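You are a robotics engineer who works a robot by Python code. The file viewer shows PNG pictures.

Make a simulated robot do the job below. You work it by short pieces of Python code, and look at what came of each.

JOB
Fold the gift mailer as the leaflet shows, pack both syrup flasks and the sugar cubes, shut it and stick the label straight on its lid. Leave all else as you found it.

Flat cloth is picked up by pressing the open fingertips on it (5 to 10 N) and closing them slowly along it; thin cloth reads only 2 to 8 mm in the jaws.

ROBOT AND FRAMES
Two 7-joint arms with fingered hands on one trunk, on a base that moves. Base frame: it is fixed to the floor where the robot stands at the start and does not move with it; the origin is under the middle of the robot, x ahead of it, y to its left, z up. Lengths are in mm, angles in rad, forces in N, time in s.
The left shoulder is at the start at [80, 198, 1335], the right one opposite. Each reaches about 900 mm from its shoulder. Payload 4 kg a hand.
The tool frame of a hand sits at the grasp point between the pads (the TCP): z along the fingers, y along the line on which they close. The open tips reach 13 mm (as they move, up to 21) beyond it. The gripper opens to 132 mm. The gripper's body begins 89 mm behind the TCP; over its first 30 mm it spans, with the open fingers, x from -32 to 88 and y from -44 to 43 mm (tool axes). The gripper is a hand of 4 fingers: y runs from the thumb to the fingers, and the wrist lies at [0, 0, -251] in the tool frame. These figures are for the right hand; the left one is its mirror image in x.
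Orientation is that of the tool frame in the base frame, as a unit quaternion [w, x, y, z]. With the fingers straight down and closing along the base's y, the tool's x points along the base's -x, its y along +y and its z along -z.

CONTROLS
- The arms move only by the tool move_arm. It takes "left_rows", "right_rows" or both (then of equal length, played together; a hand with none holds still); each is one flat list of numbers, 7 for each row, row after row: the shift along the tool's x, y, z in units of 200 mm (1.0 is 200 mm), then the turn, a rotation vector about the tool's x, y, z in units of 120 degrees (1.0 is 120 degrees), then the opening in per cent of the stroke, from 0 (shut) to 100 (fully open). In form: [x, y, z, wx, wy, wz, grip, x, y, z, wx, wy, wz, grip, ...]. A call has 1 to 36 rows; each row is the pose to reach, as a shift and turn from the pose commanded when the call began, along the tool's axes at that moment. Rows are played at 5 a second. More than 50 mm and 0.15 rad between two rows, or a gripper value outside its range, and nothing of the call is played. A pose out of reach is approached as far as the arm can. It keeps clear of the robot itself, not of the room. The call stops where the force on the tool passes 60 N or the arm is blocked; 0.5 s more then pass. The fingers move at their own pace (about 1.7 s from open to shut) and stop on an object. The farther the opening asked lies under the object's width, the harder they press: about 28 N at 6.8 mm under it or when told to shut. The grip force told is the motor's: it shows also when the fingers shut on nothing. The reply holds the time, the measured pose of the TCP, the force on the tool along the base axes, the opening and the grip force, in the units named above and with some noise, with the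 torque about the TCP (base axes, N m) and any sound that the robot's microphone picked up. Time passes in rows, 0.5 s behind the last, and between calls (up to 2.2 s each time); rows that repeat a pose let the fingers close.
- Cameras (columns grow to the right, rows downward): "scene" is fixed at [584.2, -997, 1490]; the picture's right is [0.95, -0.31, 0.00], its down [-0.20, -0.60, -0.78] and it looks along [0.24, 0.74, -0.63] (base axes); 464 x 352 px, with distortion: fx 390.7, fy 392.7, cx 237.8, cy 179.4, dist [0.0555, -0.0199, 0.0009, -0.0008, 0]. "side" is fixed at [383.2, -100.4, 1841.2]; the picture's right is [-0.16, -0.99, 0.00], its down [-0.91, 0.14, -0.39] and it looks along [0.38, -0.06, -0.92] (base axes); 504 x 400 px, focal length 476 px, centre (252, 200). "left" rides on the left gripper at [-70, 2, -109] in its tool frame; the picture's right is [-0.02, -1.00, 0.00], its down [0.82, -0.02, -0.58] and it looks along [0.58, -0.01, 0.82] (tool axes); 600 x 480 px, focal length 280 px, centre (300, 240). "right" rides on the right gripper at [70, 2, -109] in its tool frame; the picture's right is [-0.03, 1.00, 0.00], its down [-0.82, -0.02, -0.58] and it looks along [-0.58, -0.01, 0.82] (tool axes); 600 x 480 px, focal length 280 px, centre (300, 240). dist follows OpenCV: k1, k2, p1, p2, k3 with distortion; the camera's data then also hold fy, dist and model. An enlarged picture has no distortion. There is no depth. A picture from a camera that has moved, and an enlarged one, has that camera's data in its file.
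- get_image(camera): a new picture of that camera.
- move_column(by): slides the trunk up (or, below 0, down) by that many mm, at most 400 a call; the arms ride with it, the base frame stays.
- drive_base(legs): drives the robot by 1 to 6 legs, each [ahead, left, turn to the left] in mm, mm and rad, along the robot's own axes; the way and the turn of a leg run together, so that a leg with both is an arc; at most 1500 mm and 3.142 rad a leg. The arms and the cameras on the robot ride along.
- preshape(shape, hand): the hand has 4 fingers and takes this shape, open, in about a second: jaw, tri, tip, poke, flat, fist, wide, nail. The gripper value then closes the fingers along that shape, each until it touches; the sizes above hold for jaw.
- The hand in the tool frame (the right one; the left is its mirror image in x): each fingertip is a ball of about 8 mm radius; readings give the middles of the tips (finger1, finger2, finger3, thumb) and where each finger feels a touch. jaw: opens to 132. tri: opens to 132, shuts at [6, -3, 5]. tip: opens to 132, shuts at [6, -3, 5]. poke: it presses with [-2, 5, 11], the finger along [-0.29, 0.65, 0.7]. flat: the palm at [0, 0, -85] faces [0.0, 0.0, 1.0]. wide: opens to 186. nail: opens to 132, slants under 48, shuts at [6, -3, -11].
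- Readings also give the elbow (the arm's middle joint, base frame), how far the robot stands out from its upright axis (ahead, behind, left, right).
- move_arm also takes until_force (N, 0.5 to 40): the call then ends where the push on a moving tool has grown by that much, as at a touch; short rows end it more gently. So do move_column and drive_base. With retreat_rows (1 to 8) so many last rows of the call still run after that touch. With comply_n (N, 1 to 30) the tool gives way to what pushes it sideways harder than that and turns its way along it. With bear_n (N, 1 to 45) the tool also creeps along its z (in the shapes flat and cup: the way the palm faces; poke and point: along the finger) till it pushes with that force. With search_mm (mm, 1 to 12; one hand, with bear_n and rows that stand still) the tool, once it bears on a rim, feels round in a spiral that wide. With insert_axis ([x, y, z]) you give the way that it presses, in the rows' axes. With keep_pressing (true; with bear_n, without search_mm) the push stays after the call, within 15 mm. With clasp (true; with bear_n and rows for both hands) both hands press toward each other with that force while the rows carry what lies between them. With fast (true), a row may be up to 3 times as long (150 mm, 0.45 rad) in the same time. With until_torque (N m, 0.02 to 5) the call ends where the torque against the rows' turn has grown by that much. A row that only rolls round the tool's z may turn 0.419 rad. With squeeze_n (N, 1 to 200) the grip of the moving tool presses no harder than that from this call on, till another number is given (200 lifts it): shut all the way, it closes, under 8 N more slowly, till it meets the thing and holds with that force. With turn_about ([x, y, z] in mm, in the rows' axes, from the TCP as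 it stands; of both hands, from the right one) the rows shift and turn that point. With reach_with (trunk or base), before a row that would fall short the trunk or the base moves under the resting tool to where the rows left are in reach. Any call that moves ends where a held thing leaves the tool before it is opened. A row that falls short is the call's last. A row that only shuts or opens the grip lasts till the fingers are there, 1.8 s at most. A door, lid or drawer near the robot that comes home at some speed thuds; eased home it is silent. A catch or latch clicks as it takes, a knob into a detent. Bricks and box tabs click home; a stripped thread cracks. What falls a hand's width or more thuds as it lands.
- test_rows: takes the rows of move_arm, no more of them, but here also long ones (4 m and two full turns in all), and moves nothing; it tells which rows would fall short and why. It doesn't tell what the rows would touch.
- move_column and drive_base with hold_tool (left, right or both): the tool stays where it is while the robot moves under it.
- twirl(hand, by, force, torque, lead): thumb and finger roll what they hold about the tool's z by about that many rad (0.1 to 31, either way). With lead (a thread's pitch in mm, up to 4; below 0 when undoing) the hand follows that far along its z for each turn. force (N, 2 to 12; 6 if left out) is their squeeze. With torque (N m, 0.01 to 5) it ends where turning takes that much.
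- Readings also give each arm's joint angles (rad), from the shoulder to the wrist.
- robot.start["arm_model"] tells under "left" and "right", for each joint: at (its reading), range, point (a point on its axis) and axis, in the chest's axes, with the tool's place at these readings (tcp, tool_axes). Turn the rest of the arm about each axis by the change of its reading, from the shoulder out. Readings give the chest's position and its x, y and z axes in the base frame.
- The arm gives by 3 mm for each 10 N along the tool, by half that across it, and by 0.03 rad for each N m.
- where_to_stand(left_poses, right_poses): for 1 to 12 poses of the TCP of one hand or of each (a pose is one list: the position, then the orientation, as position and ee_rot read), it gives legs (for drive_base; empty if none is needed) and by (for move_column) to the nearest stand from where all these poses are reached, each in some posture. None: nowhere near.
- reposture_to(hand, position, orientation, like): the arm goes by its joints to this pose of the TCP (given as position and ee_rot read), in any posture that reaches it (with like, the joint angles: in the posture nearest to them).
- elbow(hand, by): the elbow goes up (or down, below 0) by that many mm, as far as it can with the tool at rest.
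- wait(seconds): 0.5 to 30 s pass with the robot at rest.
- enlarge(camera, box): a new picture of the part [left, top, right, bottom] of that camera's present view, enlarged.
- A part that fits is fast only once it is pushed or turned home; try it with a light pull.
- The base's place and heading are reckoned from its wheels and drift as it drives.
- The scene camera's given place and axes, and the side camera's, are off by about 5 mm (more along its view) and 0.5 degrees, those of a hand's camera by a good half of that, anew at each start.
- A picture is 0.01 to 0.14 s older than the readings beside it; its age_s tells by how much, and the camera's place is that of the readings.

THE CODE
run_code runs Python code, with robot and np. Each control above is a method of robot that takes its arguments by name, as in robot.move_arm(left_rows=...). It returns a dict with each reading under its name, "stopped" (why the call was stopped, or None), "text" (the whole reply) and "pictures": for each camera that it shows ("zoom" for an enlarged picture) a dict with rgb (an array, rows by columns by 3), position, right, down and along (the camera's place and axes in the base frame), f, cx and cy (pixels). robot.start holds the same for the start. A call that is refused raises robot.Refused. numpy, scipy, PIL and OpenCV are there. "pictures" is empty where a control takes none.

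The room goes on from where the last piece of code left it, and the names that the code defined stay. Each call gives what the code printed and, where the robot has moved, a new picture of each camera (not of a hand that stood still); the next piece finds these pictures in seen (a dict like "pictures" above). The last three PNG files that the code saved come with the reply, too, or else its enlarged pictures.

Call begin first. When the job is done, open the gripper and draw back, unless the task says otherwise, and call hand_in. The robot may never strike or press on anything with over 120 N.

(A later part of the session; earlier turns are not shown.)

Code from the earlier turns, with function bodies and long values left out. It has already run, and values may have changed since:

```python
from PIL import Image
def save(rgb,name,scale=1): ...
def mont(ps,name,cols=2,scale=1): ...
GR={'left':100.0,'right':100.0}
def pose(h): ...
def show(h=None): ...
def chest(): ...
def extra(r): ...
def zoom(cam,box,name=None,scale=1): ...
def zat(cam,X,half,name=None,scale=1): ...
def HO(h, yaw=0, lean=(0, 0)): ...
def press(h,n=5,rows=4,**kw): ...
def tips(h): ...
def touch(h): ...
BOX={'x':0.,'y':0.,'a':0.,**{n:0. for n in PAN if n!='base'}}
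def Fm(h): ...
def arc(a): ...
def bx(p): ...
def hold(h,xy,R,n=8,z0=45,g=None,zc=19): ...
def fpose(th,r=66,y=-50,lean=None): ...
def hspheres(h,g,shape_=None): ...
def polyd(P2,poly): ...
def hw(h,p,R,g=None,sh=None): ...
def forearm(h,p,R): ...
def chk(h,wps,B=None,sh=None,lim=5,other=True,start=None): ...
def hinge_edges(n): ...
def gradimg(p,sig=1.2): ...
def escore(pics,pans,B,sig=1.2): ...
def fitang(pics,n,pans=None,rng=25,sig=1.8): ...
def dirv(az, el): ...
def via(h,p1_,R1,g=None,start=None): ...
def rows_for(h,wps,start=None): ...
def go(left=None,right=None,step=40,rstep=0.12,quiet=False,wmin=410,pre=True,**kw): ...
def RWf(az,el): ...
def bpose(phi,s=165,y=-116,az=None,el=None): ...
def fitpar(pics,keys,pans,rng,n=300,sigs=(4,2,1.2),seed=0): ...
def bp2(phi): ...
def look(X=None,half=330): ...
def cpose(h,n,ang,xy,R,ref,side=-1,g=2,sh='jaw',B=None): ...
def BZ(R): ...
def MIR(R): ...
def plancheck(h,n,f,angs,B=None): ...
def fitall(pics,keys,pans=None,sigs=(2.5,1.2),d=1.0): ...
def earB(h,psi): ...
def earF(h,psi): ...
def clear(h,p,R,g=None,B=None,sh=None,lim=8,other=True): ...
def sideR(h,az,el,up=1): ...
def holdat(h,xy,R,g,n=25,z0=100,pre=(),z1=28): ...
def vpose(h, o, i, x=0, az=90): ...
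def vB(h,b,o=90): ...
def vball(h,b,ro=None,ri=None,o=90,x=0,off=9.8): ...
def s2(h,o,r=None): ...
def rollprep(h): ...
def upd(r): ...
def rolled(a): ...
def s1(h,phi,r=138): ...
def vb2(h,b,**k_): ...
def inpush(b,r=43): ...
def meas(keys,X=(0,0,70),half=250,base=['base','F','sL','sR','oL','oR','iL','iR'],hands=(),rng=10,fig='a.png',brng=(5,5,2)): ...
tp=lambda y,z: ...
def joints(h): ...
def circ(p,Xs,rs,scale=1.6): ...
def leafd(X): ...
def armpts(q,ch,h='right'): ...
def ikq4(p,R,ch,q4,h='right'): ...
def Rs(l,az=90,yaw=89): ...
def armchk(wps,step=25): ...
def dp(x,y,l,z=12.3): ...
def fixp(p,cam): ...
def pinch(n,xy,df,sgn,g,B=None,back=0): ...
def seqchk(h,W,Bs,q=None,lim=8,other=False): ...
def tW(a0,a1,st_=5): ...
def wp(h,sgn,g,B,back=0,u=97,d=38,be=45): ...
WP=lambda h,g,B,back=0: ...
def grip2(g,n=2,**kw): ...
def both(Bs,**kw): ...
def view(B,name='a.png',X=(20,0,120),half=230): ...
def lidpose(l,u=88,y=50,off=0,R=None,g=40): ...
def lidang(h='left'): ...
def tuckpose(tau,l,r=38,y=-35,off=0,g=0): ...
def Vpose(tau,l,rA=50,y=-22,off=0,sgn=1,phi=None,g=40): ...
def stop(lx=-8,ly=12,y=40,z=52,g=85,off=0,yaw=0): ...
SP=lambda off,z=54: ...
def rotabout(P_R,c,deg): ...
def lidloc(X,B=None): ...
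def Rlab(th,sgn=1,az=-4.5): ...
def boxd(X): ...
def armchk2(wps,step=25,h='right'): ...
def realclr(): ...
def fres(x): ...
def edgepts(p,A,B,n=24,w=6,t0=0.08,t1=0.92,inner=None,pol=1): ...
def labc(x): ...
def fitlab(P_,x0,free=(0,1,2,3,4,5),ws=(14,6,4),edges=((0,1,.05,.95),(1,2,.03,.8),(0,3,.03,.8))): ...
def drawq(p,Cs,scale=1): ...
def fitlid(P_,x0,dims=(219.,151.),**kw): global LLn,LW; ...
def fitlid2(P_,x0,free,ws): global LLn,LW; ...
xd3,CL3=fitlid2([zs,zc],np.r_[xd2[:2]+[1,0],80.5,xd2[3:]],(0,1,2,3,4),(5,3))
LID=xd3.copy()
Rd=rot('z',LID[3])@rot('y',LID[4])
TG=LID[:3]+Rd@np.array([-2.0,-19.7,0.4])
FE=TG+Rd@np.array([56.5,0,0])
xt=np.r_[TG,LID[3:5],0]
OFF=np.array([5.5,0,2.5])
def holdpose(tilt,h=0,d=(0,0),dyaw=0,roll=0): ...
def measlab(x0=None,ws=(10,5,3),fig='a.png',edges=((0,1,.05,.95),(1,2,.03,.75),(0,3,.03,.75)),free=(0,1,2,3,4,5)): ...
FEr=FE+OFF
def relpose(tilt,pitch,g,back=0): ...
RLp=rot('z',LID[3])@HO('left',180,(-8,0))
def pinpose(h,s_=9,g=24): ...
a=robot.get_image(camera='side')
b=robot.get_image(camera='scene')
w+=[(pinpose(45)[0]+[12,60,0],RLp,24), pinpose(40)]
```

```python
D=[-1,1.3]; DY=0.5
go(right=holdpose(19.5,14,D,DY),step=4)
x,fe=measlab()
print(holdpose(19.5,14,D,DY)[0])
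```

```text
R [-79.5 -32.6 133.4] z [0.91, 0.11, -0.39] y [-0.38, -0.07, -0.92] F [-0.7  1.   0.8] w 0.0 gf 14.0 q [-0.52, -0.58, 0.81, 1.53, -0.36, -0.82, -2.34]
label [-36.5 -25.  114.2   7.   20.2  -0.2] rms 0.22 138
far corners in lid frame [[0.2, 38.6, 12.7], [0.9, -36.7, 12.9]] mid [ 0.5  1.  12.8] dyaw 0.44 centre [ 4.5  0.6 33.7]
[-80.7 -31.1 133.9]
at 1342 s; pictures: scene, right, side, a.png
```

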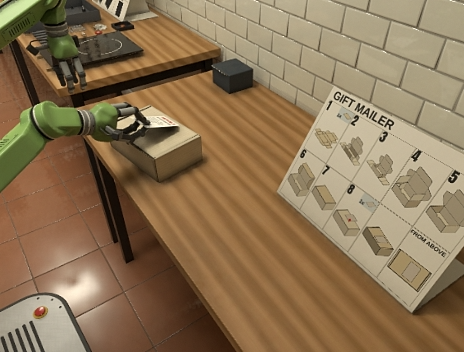

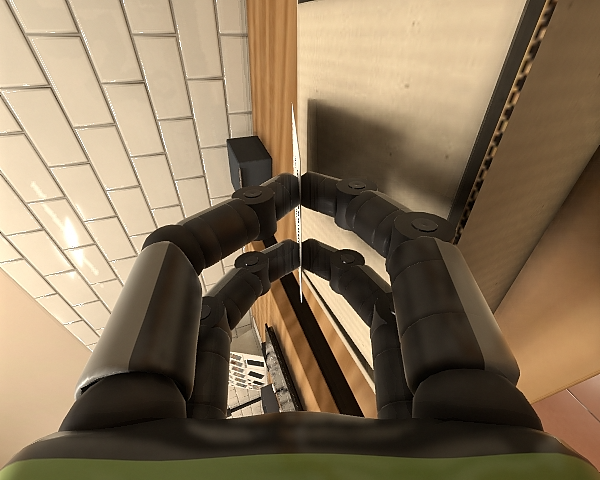

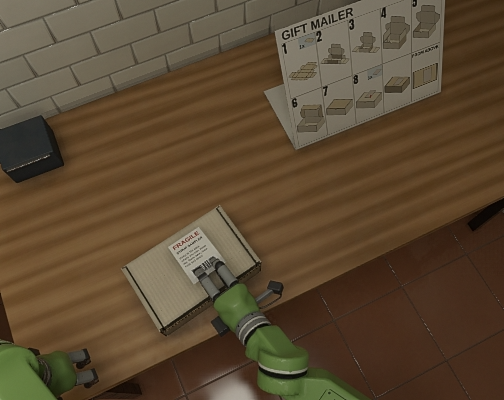

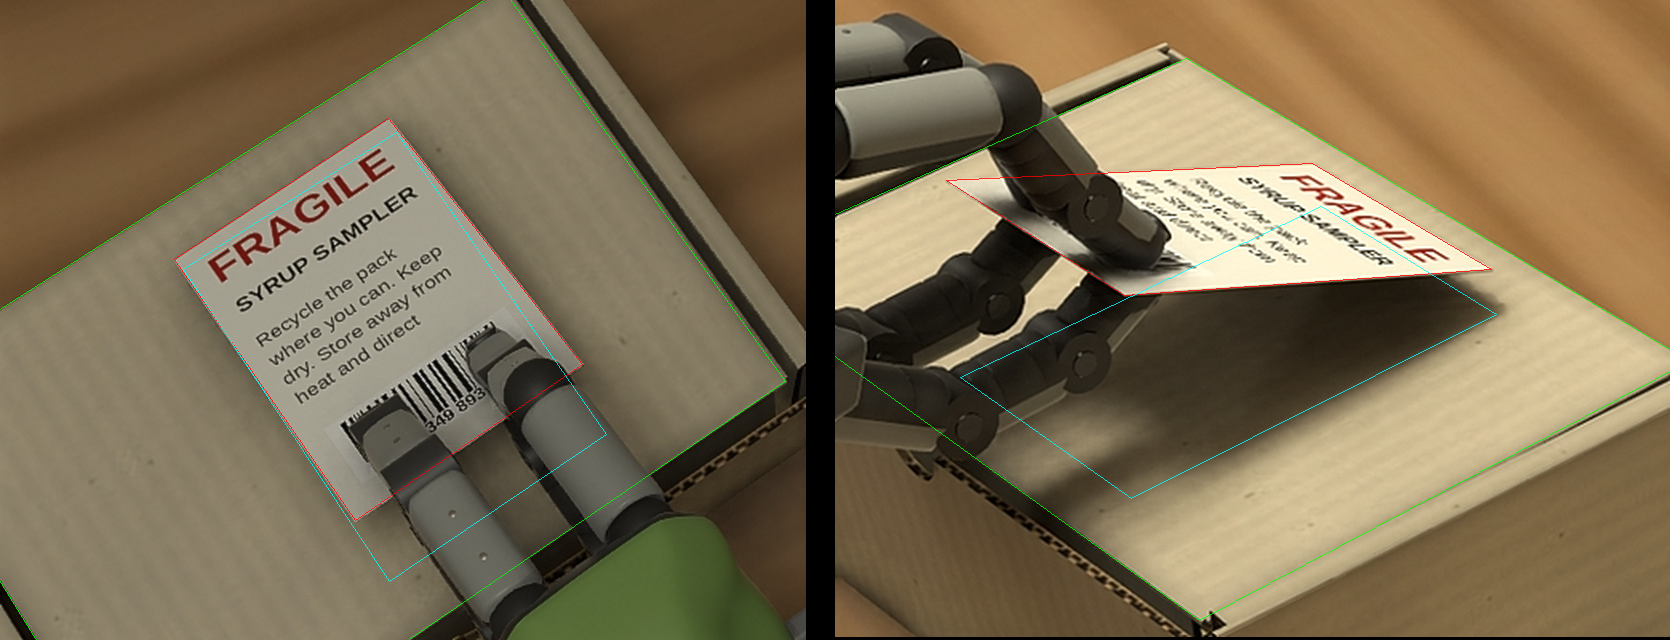

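```python
w=[((-40,215,150),HO('left',0),24)]
w+=via('left',(10,190,150),RLp,24,start=(np.array(w[0][0],float),w[0][1]))
w+=[(pinpose(45)[0]+[12,60,0],RLp,24), pinpose(36)]
print(chk('left',w,BOX,lim=8))
go(left=w[:-1],step=25)
print(chest()); show()
```

```text
True
L [ 44.9  41.3 148.8] z [0.14, 0.01, -0.99] y [-0.11, 0.99, -0.0] F [-0.1  0.5 -0.1] w 30.9 gf 0.0 q [-0.26, 0.73, 0.79, 0.19, 0.57, -1.92, 2.57]
(array([-639.1,   -2.4,  488.3]), array([[ 1.,  0.,  0.],
       [-0.,  1., -0.],
       [-0.,  0.,  1.]]))
L [ 44.9  41.3 148.8] z [0.14, 0.01, -0.99] y [-0.11, 0.99, -0.0] F [-0.1  0.5 -0.1] w 30.9 gf 0.0 q [-0.26, 0.73, 0.79, 0.19, 0.57, -1.92, 2.57]
R [-79.4 -32.7 133.8] z [0.91, 0.11, -0.39] y [-0.38, -0.07, -0.92] F [-0.3  0.3 -0.2] w 0.0 gf 14.6 q [-0.52, -0.67, 0.98, 1.46, -0.36, -0.82, -2.34]
at 1354 s; pictures: scene, left, side
```

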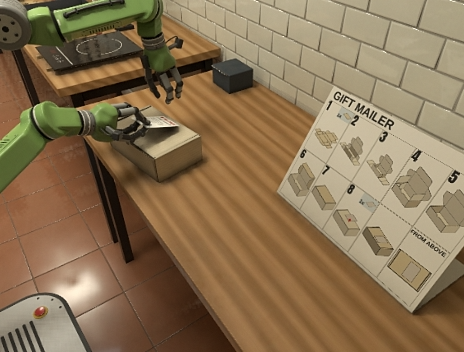

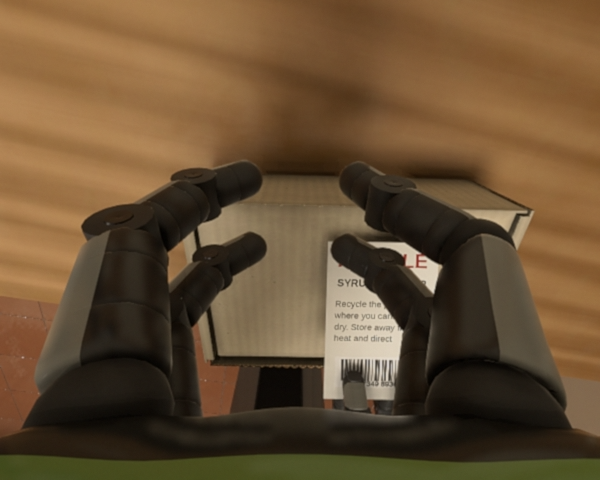

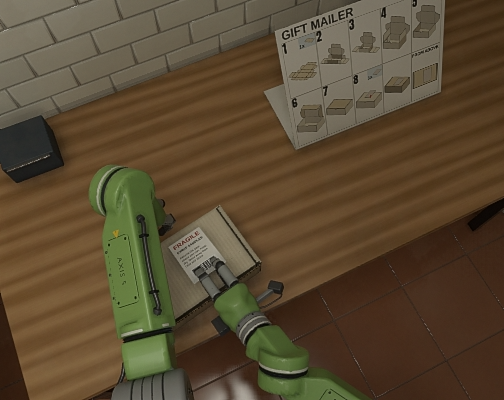

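```python
x,fe=measlab(fig=None)
D=[-0.8,0.0]; DY=0.15
print(holdpose(19.5,4,D,DY)[0])
go(right=holdpose(19.5,4,D,DY),step=3)
x,fe=measlab()
```

```text
label [-36.5 -25.7 113.9   7.1  20.6  -0.3] rms 0.19 138
far corners in lid frame [[-0.1, 38.0, 12.0], [0.7, -37.3, 12.4]] mid [ 0.3  0.3 12.2] dyaw 0.5 centre [ 4.4 -0.1 33.3]
[-80.5 -31.8 123.9]
R [-82.5 -31.4 122.7] z [0.92, 0.1, -0.38] y [-0.38, -0.07, -0.92] F [ 0.3  0.3 -0.5] w 0.0 gf 14.3 q [-0.54, -0.66, 0.94, 1.45, -0.42, -0.8, -2.28]
label [-39.  -25.  103.6   6.5  20.3  -0.6] rms 0.24 139
far corners in lid frame [[-2.4, 38.4, 1.8], [-2.2, -36.9, 2.5]] mid [-2.3  0.8  2.1] dyaw -0.11 centre [ 1.7  0.9 23.1]
at 1355 s; pictures: scene, right, side, a.png
```

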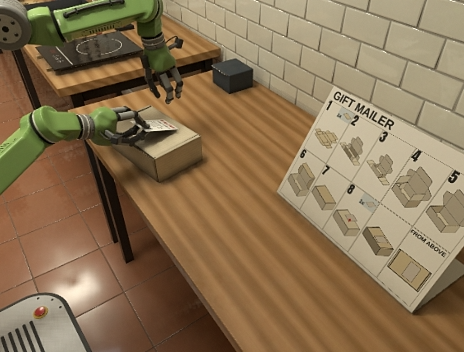

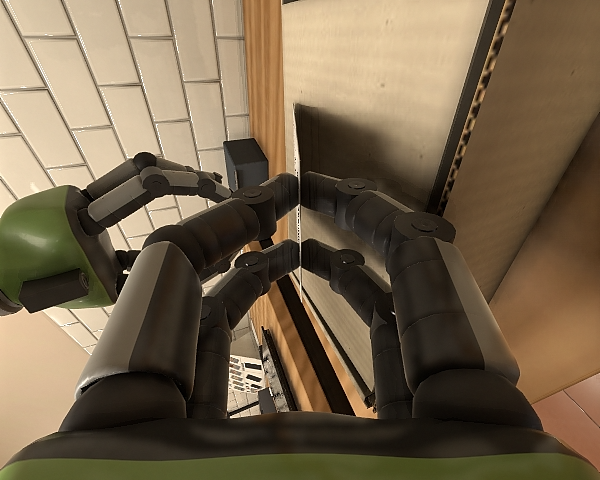

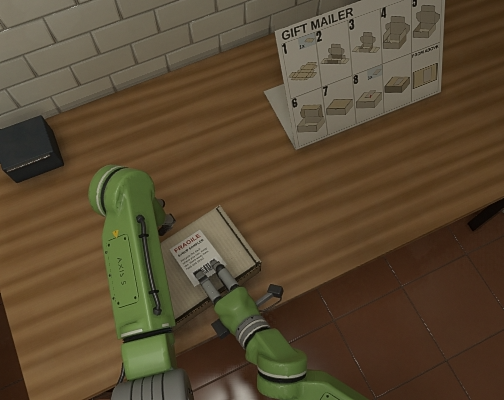

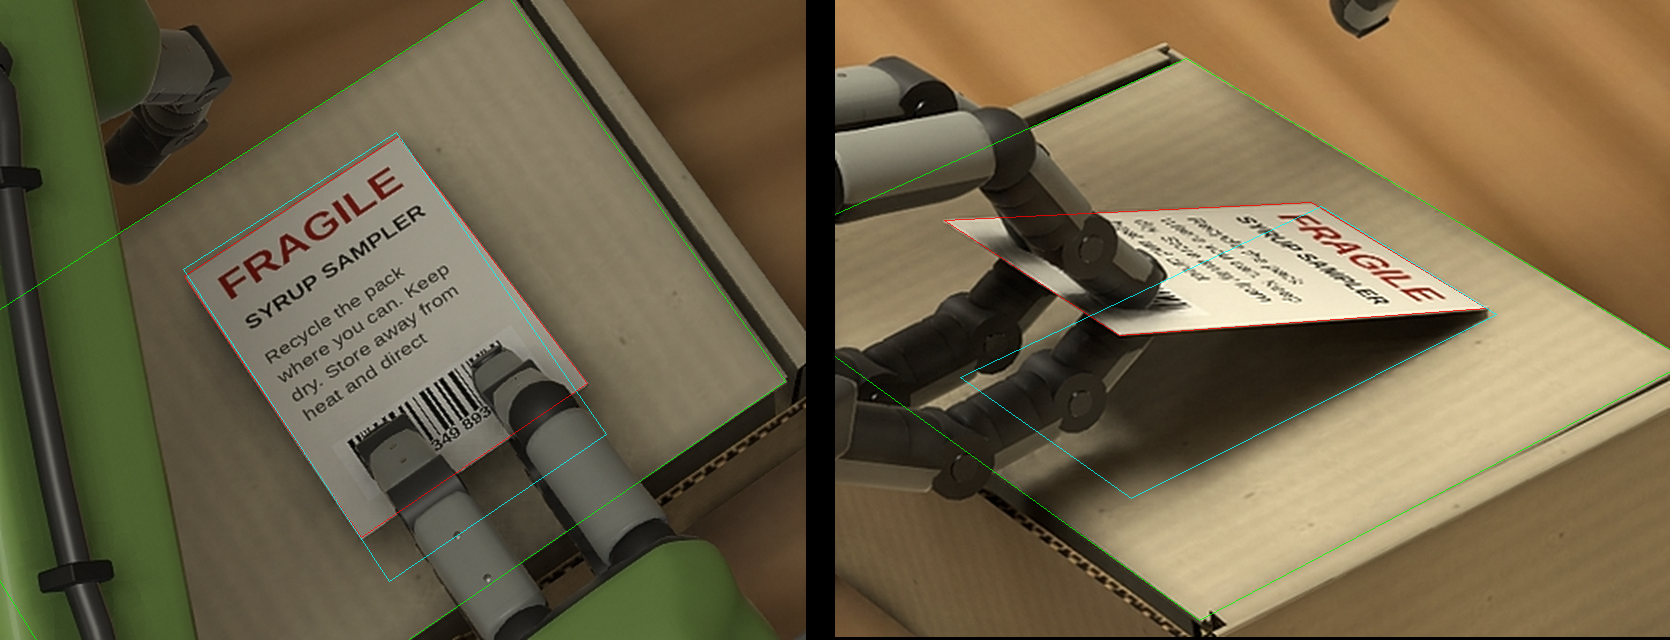

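```python
def nudge(h,dT,n=3,**kw):
    p,R=pose(h); d=R.T@np.array(dT,float)/200
    rows=[]
    for i in range(1,n+1): rows+=list(d*i/n)+[0,0,0,GR[h]]
    r=upd(getattr(robot,'move_arm')(**{h+'_rows':rows},**kw)); extra(r); show(h); return r
nudge('right',Rd@np.array([2.3,-0.8,-0.8]))
x,fe=measlab()
```

```text
R [-79.8 -29.8 122.5] z [0.92, 0.1, -0.38] y [-0.38, -0.07, -0.92] F [-0.3 -0.2  0.2] w 0.0 gf 14.1 q [-0.53, -0.65, 0.94, 1.44, -0.42, -0.8, -2.28]
label [-36.6 -24.2 103.8   6.5  20.3  -0.6] rms 0.26 139
far corners in lid frame [[0.1, 39.0, 1.9], [0.3, -36.3, 2.7]] mid [0.2 1.3 2.3] dyaw -0.12 centre [ 4.2  1.4 23.2]
at 1357 s; pictures: scene, side, a.png
```

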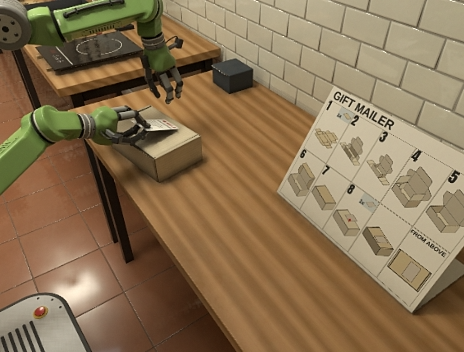

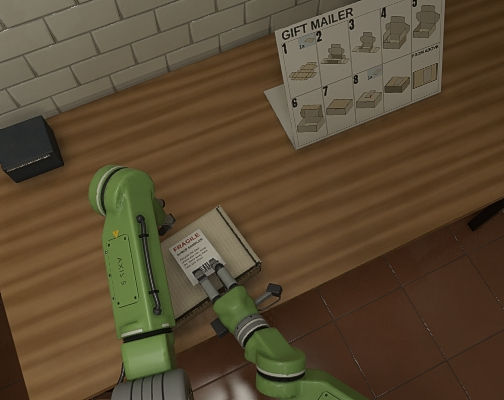

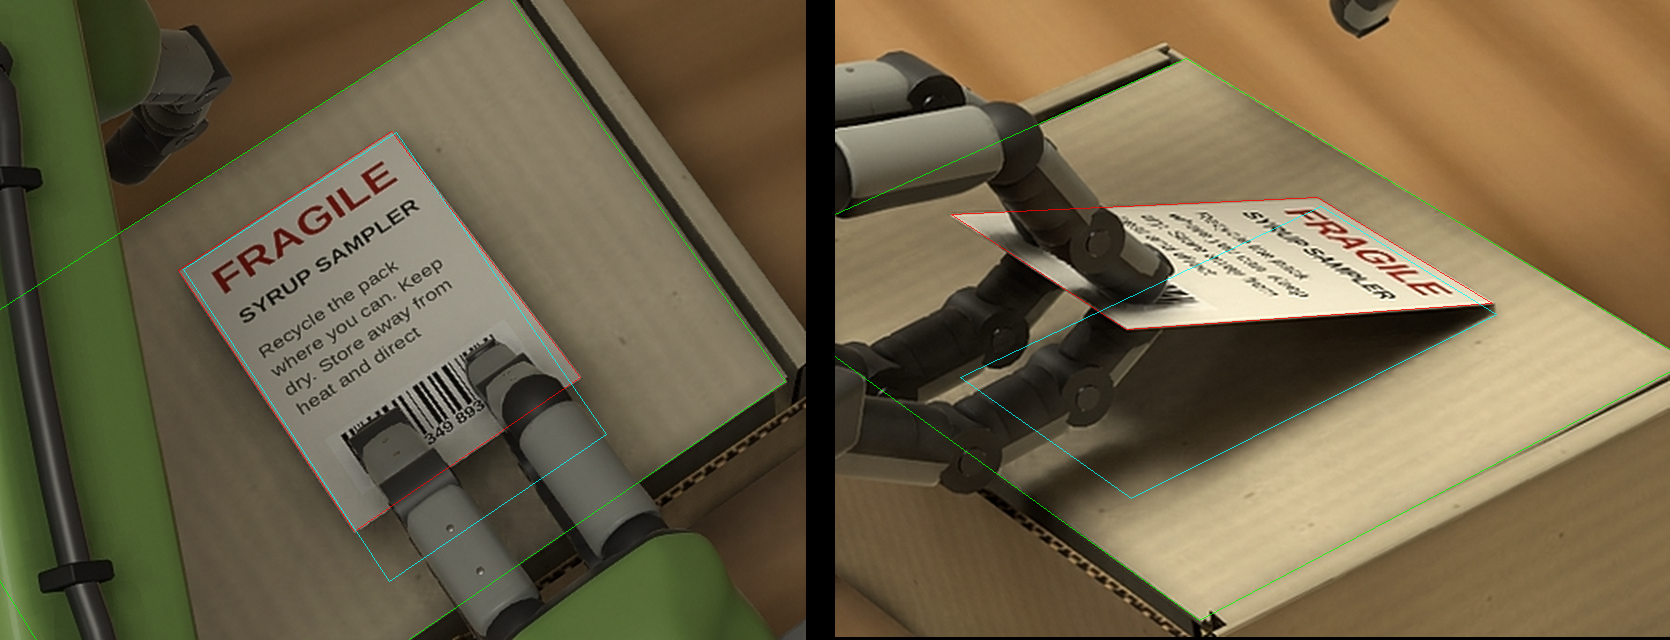

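```python
nudge('right',Rd@np.array([-0.2,-1.4,-1.8]))
x,fe=measlab()
print(realclr() if 'realclr' in globals() else '')
```

```text
R [-80.7 -31.5 120.5] z [0.92, 0.1, -0.38] y [-0.38, -0.07, -0.92] F [ 0.   0.  -0.3] w 0.0 gf 13.7 q [-0.53, -0.65, 0.94, 1.44, -0.42, -0.8, -2.28]
label [-36.9 -25.2 102.8   6.5  19.9  -0.6] rms 0.26 139
far corners in lid frame [[-0.1, 38.0, 1.3], [0.1, -37.3, 2.0]] mid [-0.   0.4  1.7] dyaw -0.08 centre [ 3.8  0.5 22.3]
arm-box 178.0 16 [-639.   -2.  488.]
None
at 1357 s; pictures: scene, side, a.png
```

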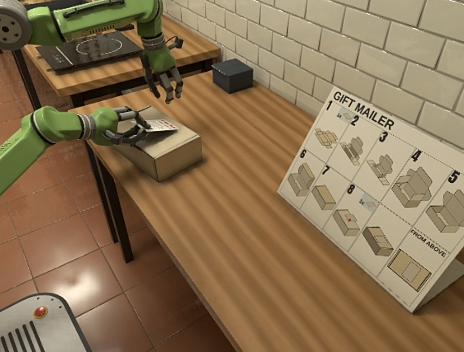

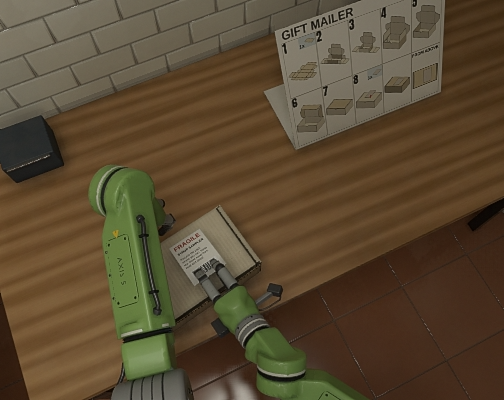

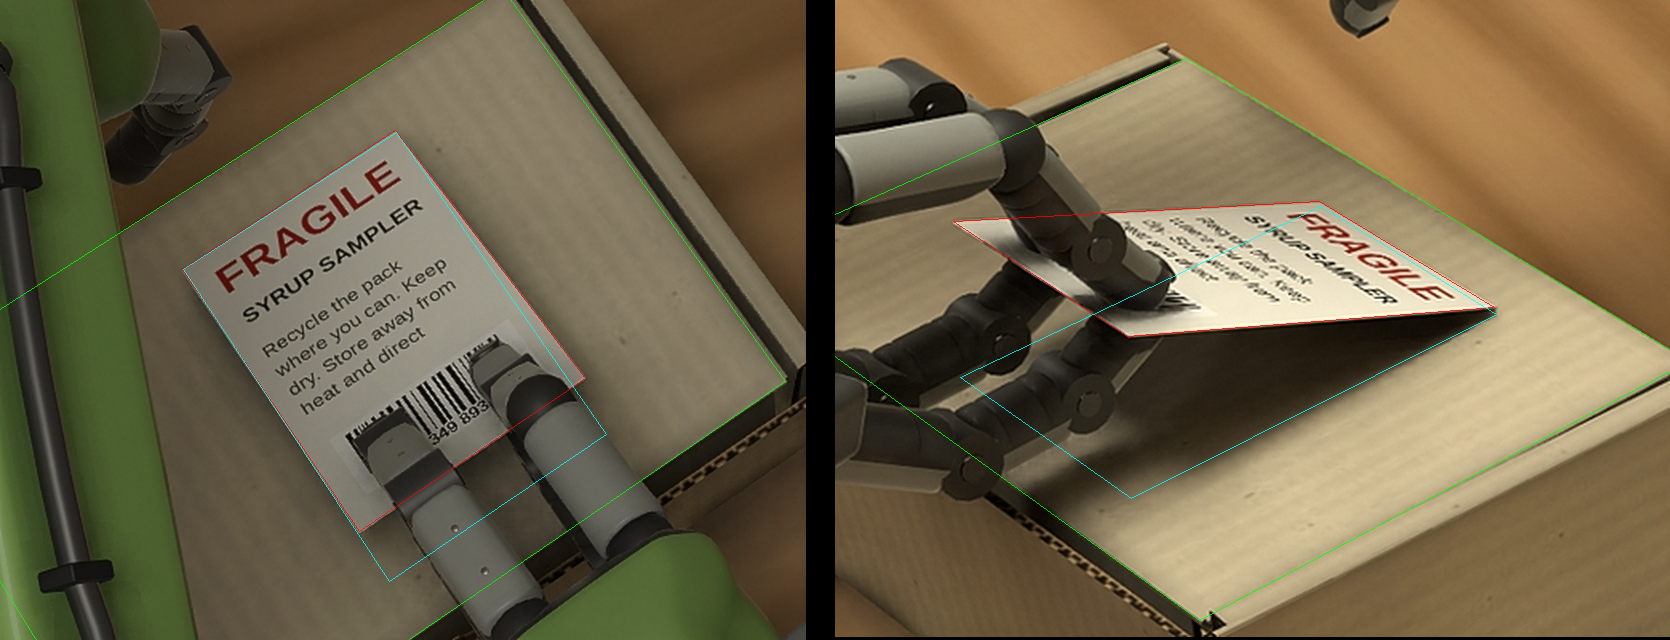

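```python
w=[pinpose(36),pinpose(12)]
print(chk('left',w,BOX,lim=8))
go(left=w,step=12)
show('right'); print(tips('left')); print(chest()[0])
x,fe=measlab(edges=((0,1,.05,.95),(1,2,.03,.75),(0,3,.03,.75)))
```

```text
True
L [ 32.  -19.  113.6] z [0.14, 0.02, -0.99] y [-0.12, 0.99, 0.01] F [ 1.   0.3 -0.2] w 30.9 gf 0.1 q [-0.36, 0.78, 0.68, 0.19, 0.51, -1.84, 2.65]
R [-80.5 -30.7 121. ] z [0.92, 0.1, -0.38] y [-0.38, -0.07, -0.92] F [0.2 0.6 0.7] w 0.0 gf 13.8 q [-0.53, -0.65, 0.95, 1.44, -0.41, -0.8, -2.29]
[[ 47.5   7.7 110.8]
 [ 11.9   3.4 106.2]
 [ 17.8 -44.9 105.2]
 [ 54.7 -40.4 110.1]]
[-639.2   -0.4  483.9]
label [-39.  -25.7 101.2   6.5  19.8  -3.7] rms 0.07 73
far corners in lid frame [[-3.0, 37.7, -2.1], [-1.4, -37.4, 2.5]] mid [-2.2  0.1  0.2] dyaw -0.1 centre [ 1.6  0.2 20.7]
at 1359 s; pictures: scene, left, side, a.png
```

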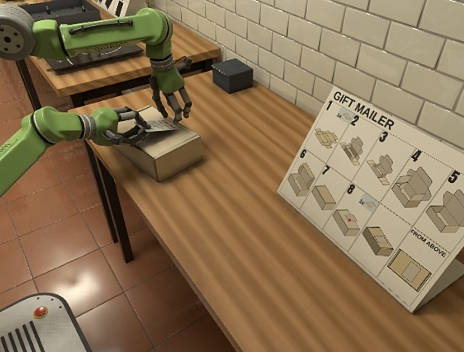

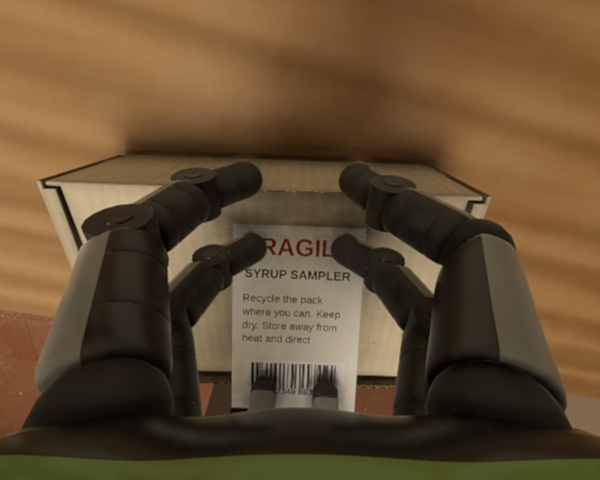

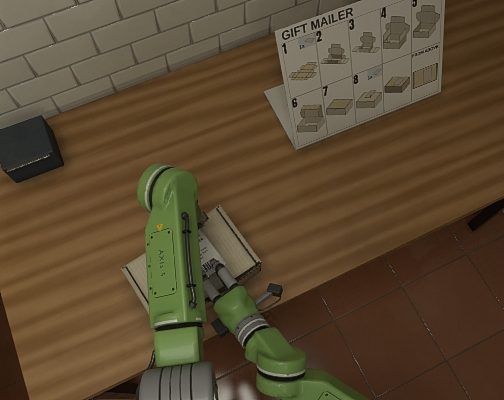

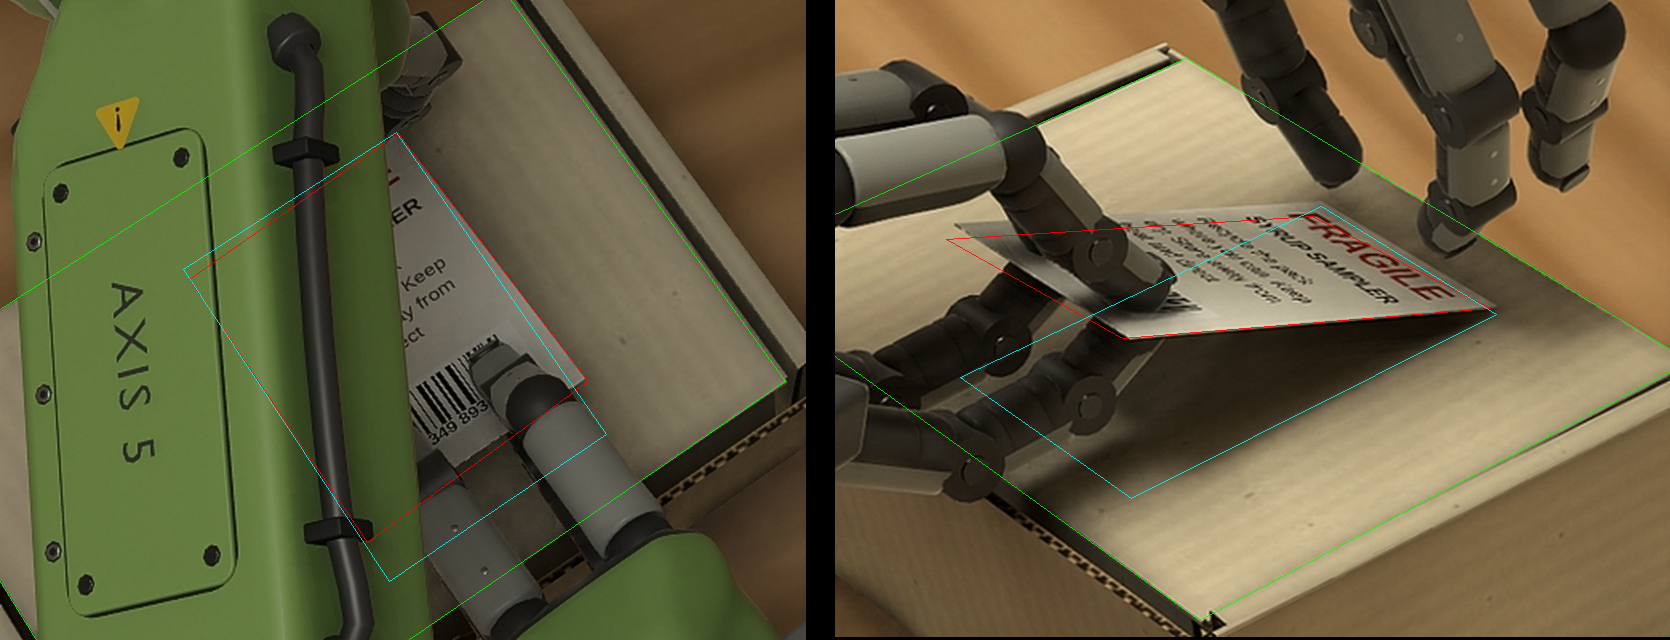

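```python
xl=np.array([-36.9,-25.2,102.8,6.5,19.9,-0.6])
zl=zoom('left',[190,170,410,346])
tp_=tips('left')
def sq(c,r=1.5): return np.array([c+[r,r,0],c+[r,-r,0],c+[-r,-r,0],c+[-r,r,0]])
land=[np.r_[t[:2],88] for t in tp_[1:3]]
I=drawq(zl,[labc(xl)+OFF,sq(land[0]),sq(land[1])],1.5); save(I,'a.png')
for t in tp_: print(((t-FEr)@Rd).round(1))
```

```text
[29.5 24.1 25.7]
[-6.4 23.9 22. ]
[ -6.1 -24.8  21. ]
[ 31.2 -24.5  25. ]
at 1359 s; pictures: a.png
```

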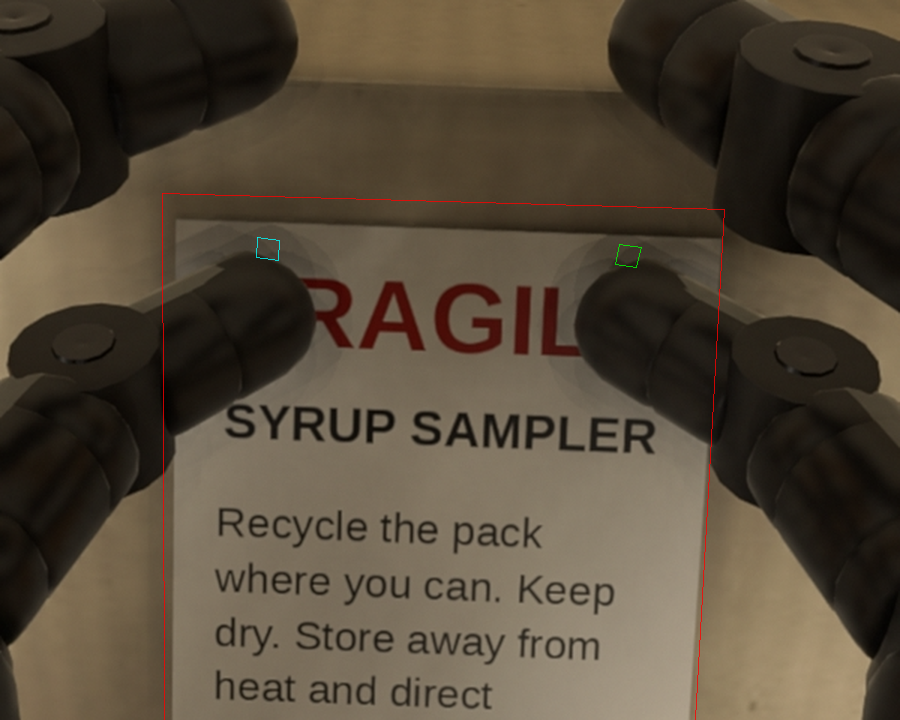

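```python
go(left=pinpose(7,13),step=4)
r=go(left=pinpose(-6,13),step=1,until_force=1.5)
print(r['stopped']); print(touch('left')); 
for t in tips('left'): print(((t-FEr)@Rd).round(1))
show()
zs=zat('scene',TG+[0,0,10],110); zl=zoom('left',[190,170,410,346])
mont([drawq(zs,[labc(xl),labc(xt),CL3],1.8),drawq(zl,[labc(xl)+OFF],1.3)],'a.png',2)
```

```text
L [ 28.  -18.2 114. ] z [0.14, 0.02, -0.99] y [-0.12, 0.99, 0.0] F [ 0.1  0.3 -0.6] w 30.9 gf 0.0 q [-0.37, 0.75, 0.7, 0.19, 0.51, -1.84, 2.65]
  STOPPED: stopped in row 9 (left hand): the force on the tool changed by as much as was asked; the commanded pose now lies on the row's line, as far along as the tool got
L [ 29.8 -18.  107.1] z [0.14, 0.01, -0.99] y [-0.11, 0.99, -0.0] F [-0.2 -0.   1.2] w 30.9 gf 0.1 q [-0.36, 0.74, 0.69, 0.2, 0.5, -1.82, 2.63]
stopped in row 9 (left hand): the force on the tool changed by as much as was asked; the commanded pose now lies on the row's line, as far along as the tool got
[None, None, [23.2, -23.1, 14.5], None]
[27.6 25.1 19.1]
[-8.3 25.2 15.2]
[ -8.4 -23.5  14.6]
[ 28.8 -23.5  18.8]
L [ 29.8 -18.  107.1] z [0.14, 0.01, -0.99] y [-0.11, 0.99, -0.0] F [-0.2 -0.   1.2] w 30.9 gf 0.1 q [-0.36, 0.74, 0.69, 0.2, 0.5, -1.82, 2.63]
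R [-80.5 -30.7 121. ] z [0.92, 0.1, -0.38] y [-0.38, -0.06, -0.92] F [ 0.3 -0.4 -0.5] w 0.0 gf 13.9 q [-0.53, -0.65, 0.95, 1.44, -0.41, -0.8, -2.29]
at 1363 s; pictures: scene, left, side, a.png
```

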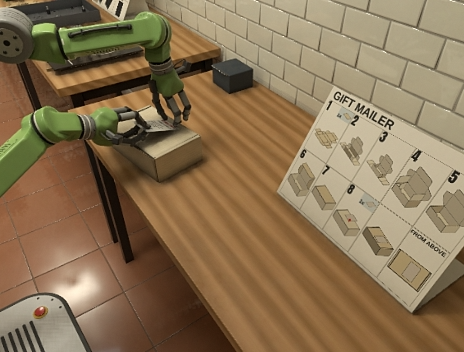

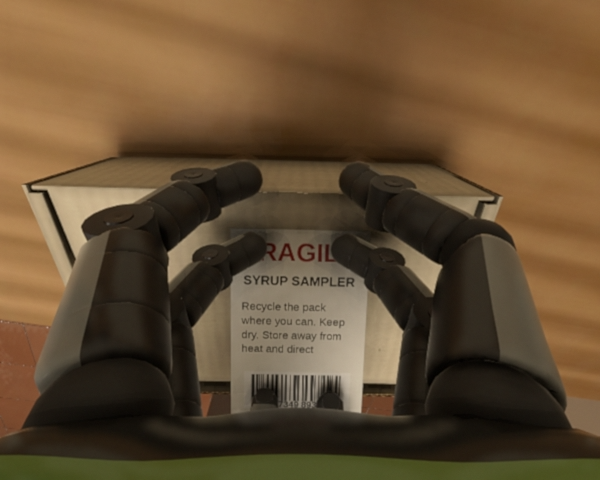

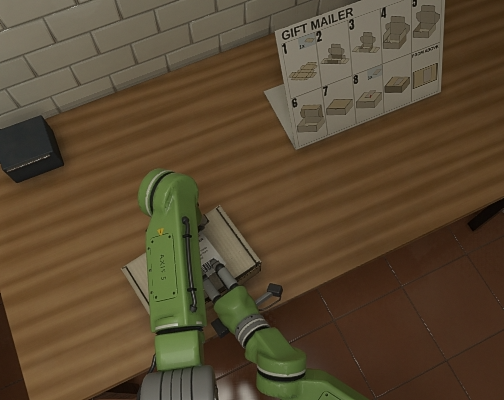

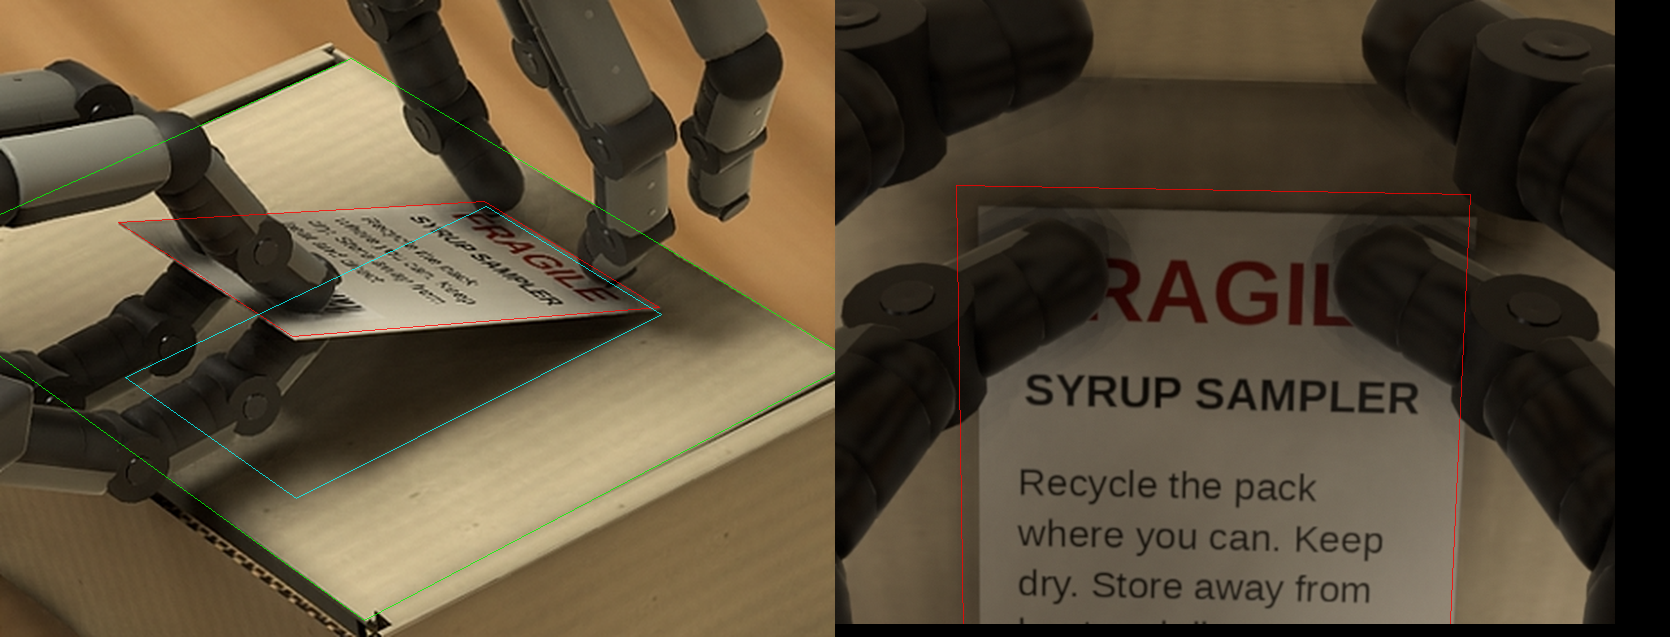

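```python
r=press('left',3,5)
print(touch('left'))
for t in tips('left'): print(((t-FEr)@Rd).round(1))
show()
def lk():
    zs=zat('scene',TG+[0,0,10],110); zl=zoom('left',[150,160,450,400])
    mont([drawq(zs,[labc(xl),labc(xt),CL3],1.8),drawq(zl,[labc(xt)+OFF+[-3.5,-2,0]],1.3)],'a.png',2)
lk()
for a_ in [(19.5,23,0),(17.5,24,8),(15.5,28,24),(13,32,40),(12,34,50)]:
    print(a_,relpose(*a_)[0].round(1))
```

```text
L [ 29.8 -18.2 105.9] z [0.15, 0.01, -0.99] y [-0.11, 0.99, -0.0] F [1.7 0.  3. ] w 30.9 gf 0.0 q [-0.36, 0.74, 0.69, 0.2, 0.5, -1.81, 2.62]
[None, [23.6, 23.0, 13.3], [23.0, -23.3, 15.0], None]
[27.5 24.9 18. ]
[-8.3 25.  14. ]
[ -8.5 -23.7  13.4]
[ 28.8 -23.7  17.7]
L [ 29.8 -18.2 105.9] z [0.15, 0.01, -0.99] y [-0.11, 0.99, -0.0] F [1.7 0.  3. ] w 30.9 gf 0.0 q [-0.36, 0.74, 0.69, 0.2, 0.5, -1.81, 2.62]
R [-80.7 -30.7 121. ] z [0.92, 0.1, -0.38] y [-0.38, -0.06, -0.92] F [-0.5 -0.5 -0.6] w 0.0 gf 13.7 q [-0.53, -0.65, 0.95, 1.44, -0.41, -0.8, -2.29]
(19.5, 23, 0) [-78.7 -30.9 120. ]
(17.5, 24, 8) [-77.3 -30.7 121.4]
(15.5, 28, 24) [-72.2 -29.9 127.1]
(13, 32, 40) [-65.8 -29.  131.1]
(12, 34, 50) [-61.3 -28.3 134.3]
at 1364 s; pictures: scene, side, a.png
```

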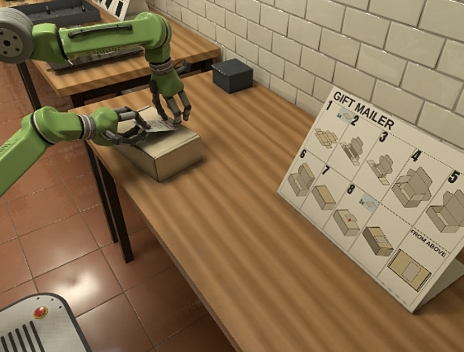

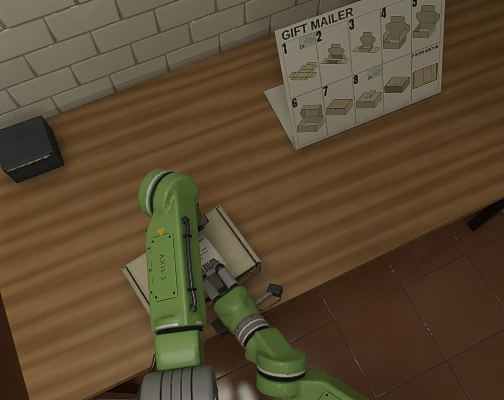

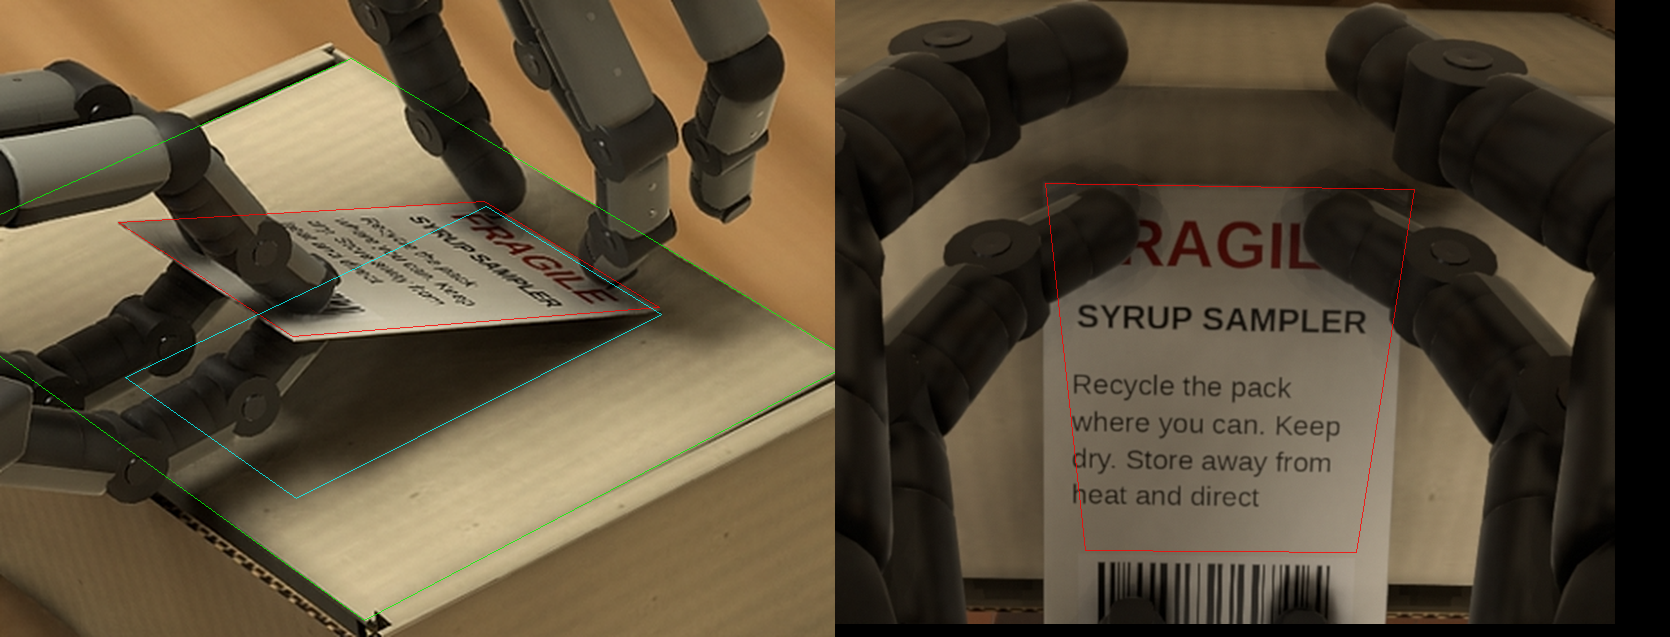

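```python
RO=np.array([-2,0,0.7])
def rp(*a,**k):
    p,R,g=relpose(*a,**k); return (p+RO,R,g)
w=[rp(18,24,8),rp(15.5,28,24)]
print(chk('right',w,BOX,lim=3,other=False))
go(right=w[0],step=2)
show(); print(touch('left'),touch('right')); lk()
```

```text
True
R [-80.8 -31.2 122.5] z [0.91, 0.1, -0.41] y [-0.4, -0.06, -0.91] F [-1.  -0.1 -0.3] w 2.5 gf 0.1 q [-0.53, -0.65, 0.98, 1.44, -0.36, -0.85, -2.31]
L [ 29.5 -17.8 105.8] z [0.15, 0.01, -0.99] y [-0.11, 0.99, -0.0] F [ 0.8 -0.2  3.5] w 31.2 gf 0.0 q [-0.36, 0.75, 0.68, 0.2, 0.5, -1.82, 2.62]
R [-80.8 -31.2 122.5] z [0.91, 0.1, -0.41] y [-0.4, -0.06, -0.91] F [-1.  -0.1 -0.3] w 2.5 gf 0.1 q [-0.53, -0.65, 0.98, 1.44, -0.36, -0.85, -2.31]
[None, [23.4, 23.3, 14.3], [23.4, -23.4, 13.4], None] None
at 1365 s; pictures: scene, right, side, a.png
```

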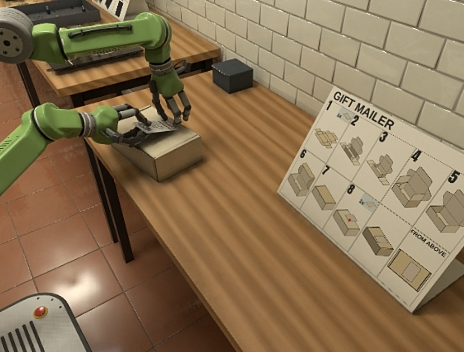

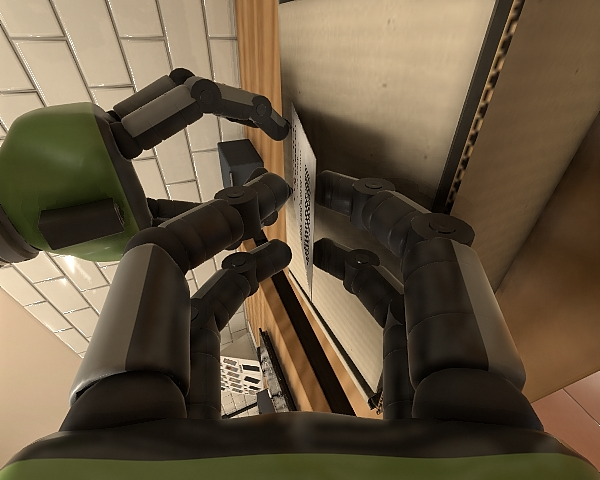

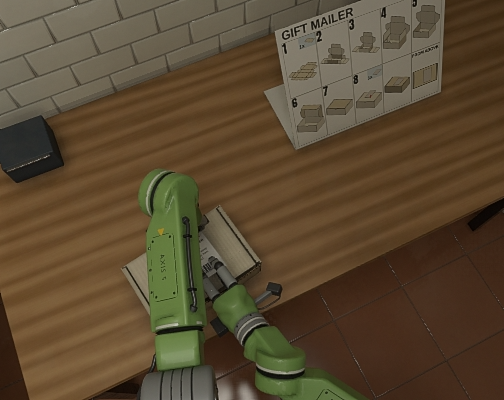

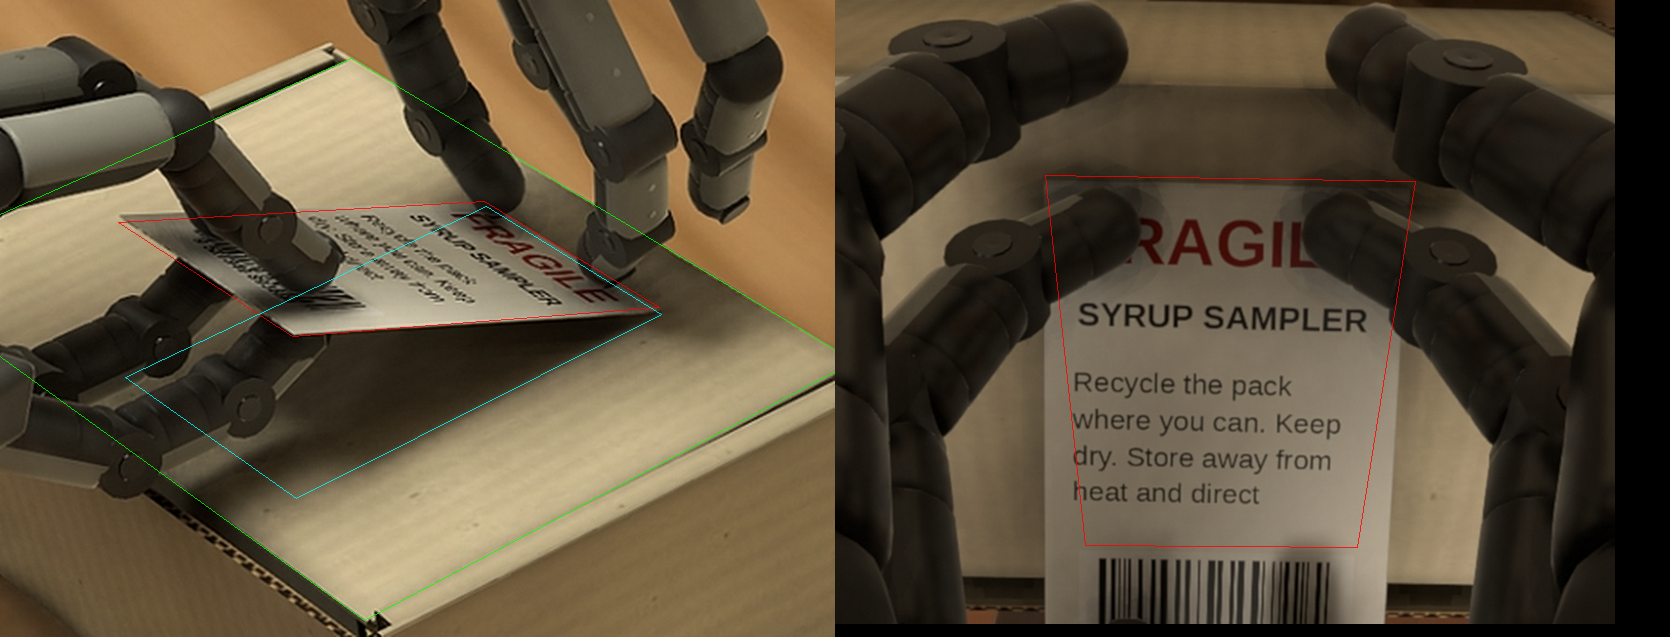

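```python
w=[rp(15.5,28,24),rp(13,32,40)]
print(chk('right',w,BOX,lim=4,other=True))
go(right=w[0],step=1.2,rstep=0.012)
show(); print(touch('left'),touch('right')); lk()
```

```text
seg 1 {'lid': (4, 'mid+', 1.0), 'other': (19, 'mid-', 'back', 1.0)} wd 462
False
R [-70.8 -30.9 128. ] z [0.88, 0.1, -0.47] y [-0.46, -0.07, -0.89] F [-0.1 -1.  -0.4] w 31.7 gf 0.0 q [-0.5, -0.63, 1.04, 1.4, -0.22, -0.95, -2.39]
L [ 29.5 -17.9 105.5] z [0.14, 0.02, -0.99] y [-0.11, 0.99, -0.0] F [-0.9 -0.   3.7] w 31.2 gf 0.0 q [-0.36, 0.75, 0.68, 0.2, 0.5, -1.82, 2.62]
R [-70.8 -30.9 128. ] z [0.88, 0.1, -0.47] y [-0.46, -0.07, -0.89] F [-0.1 -1.  -0.4] w 31.7 gf 0.0 q [-0.5, -0.63, 1.04, 1.4, -0.22, -0.95, -2.39]
[None, [23.8, 23.1, 14.4], None, None] None
at 1367 s; pictures: scene, right, side, a.png
```

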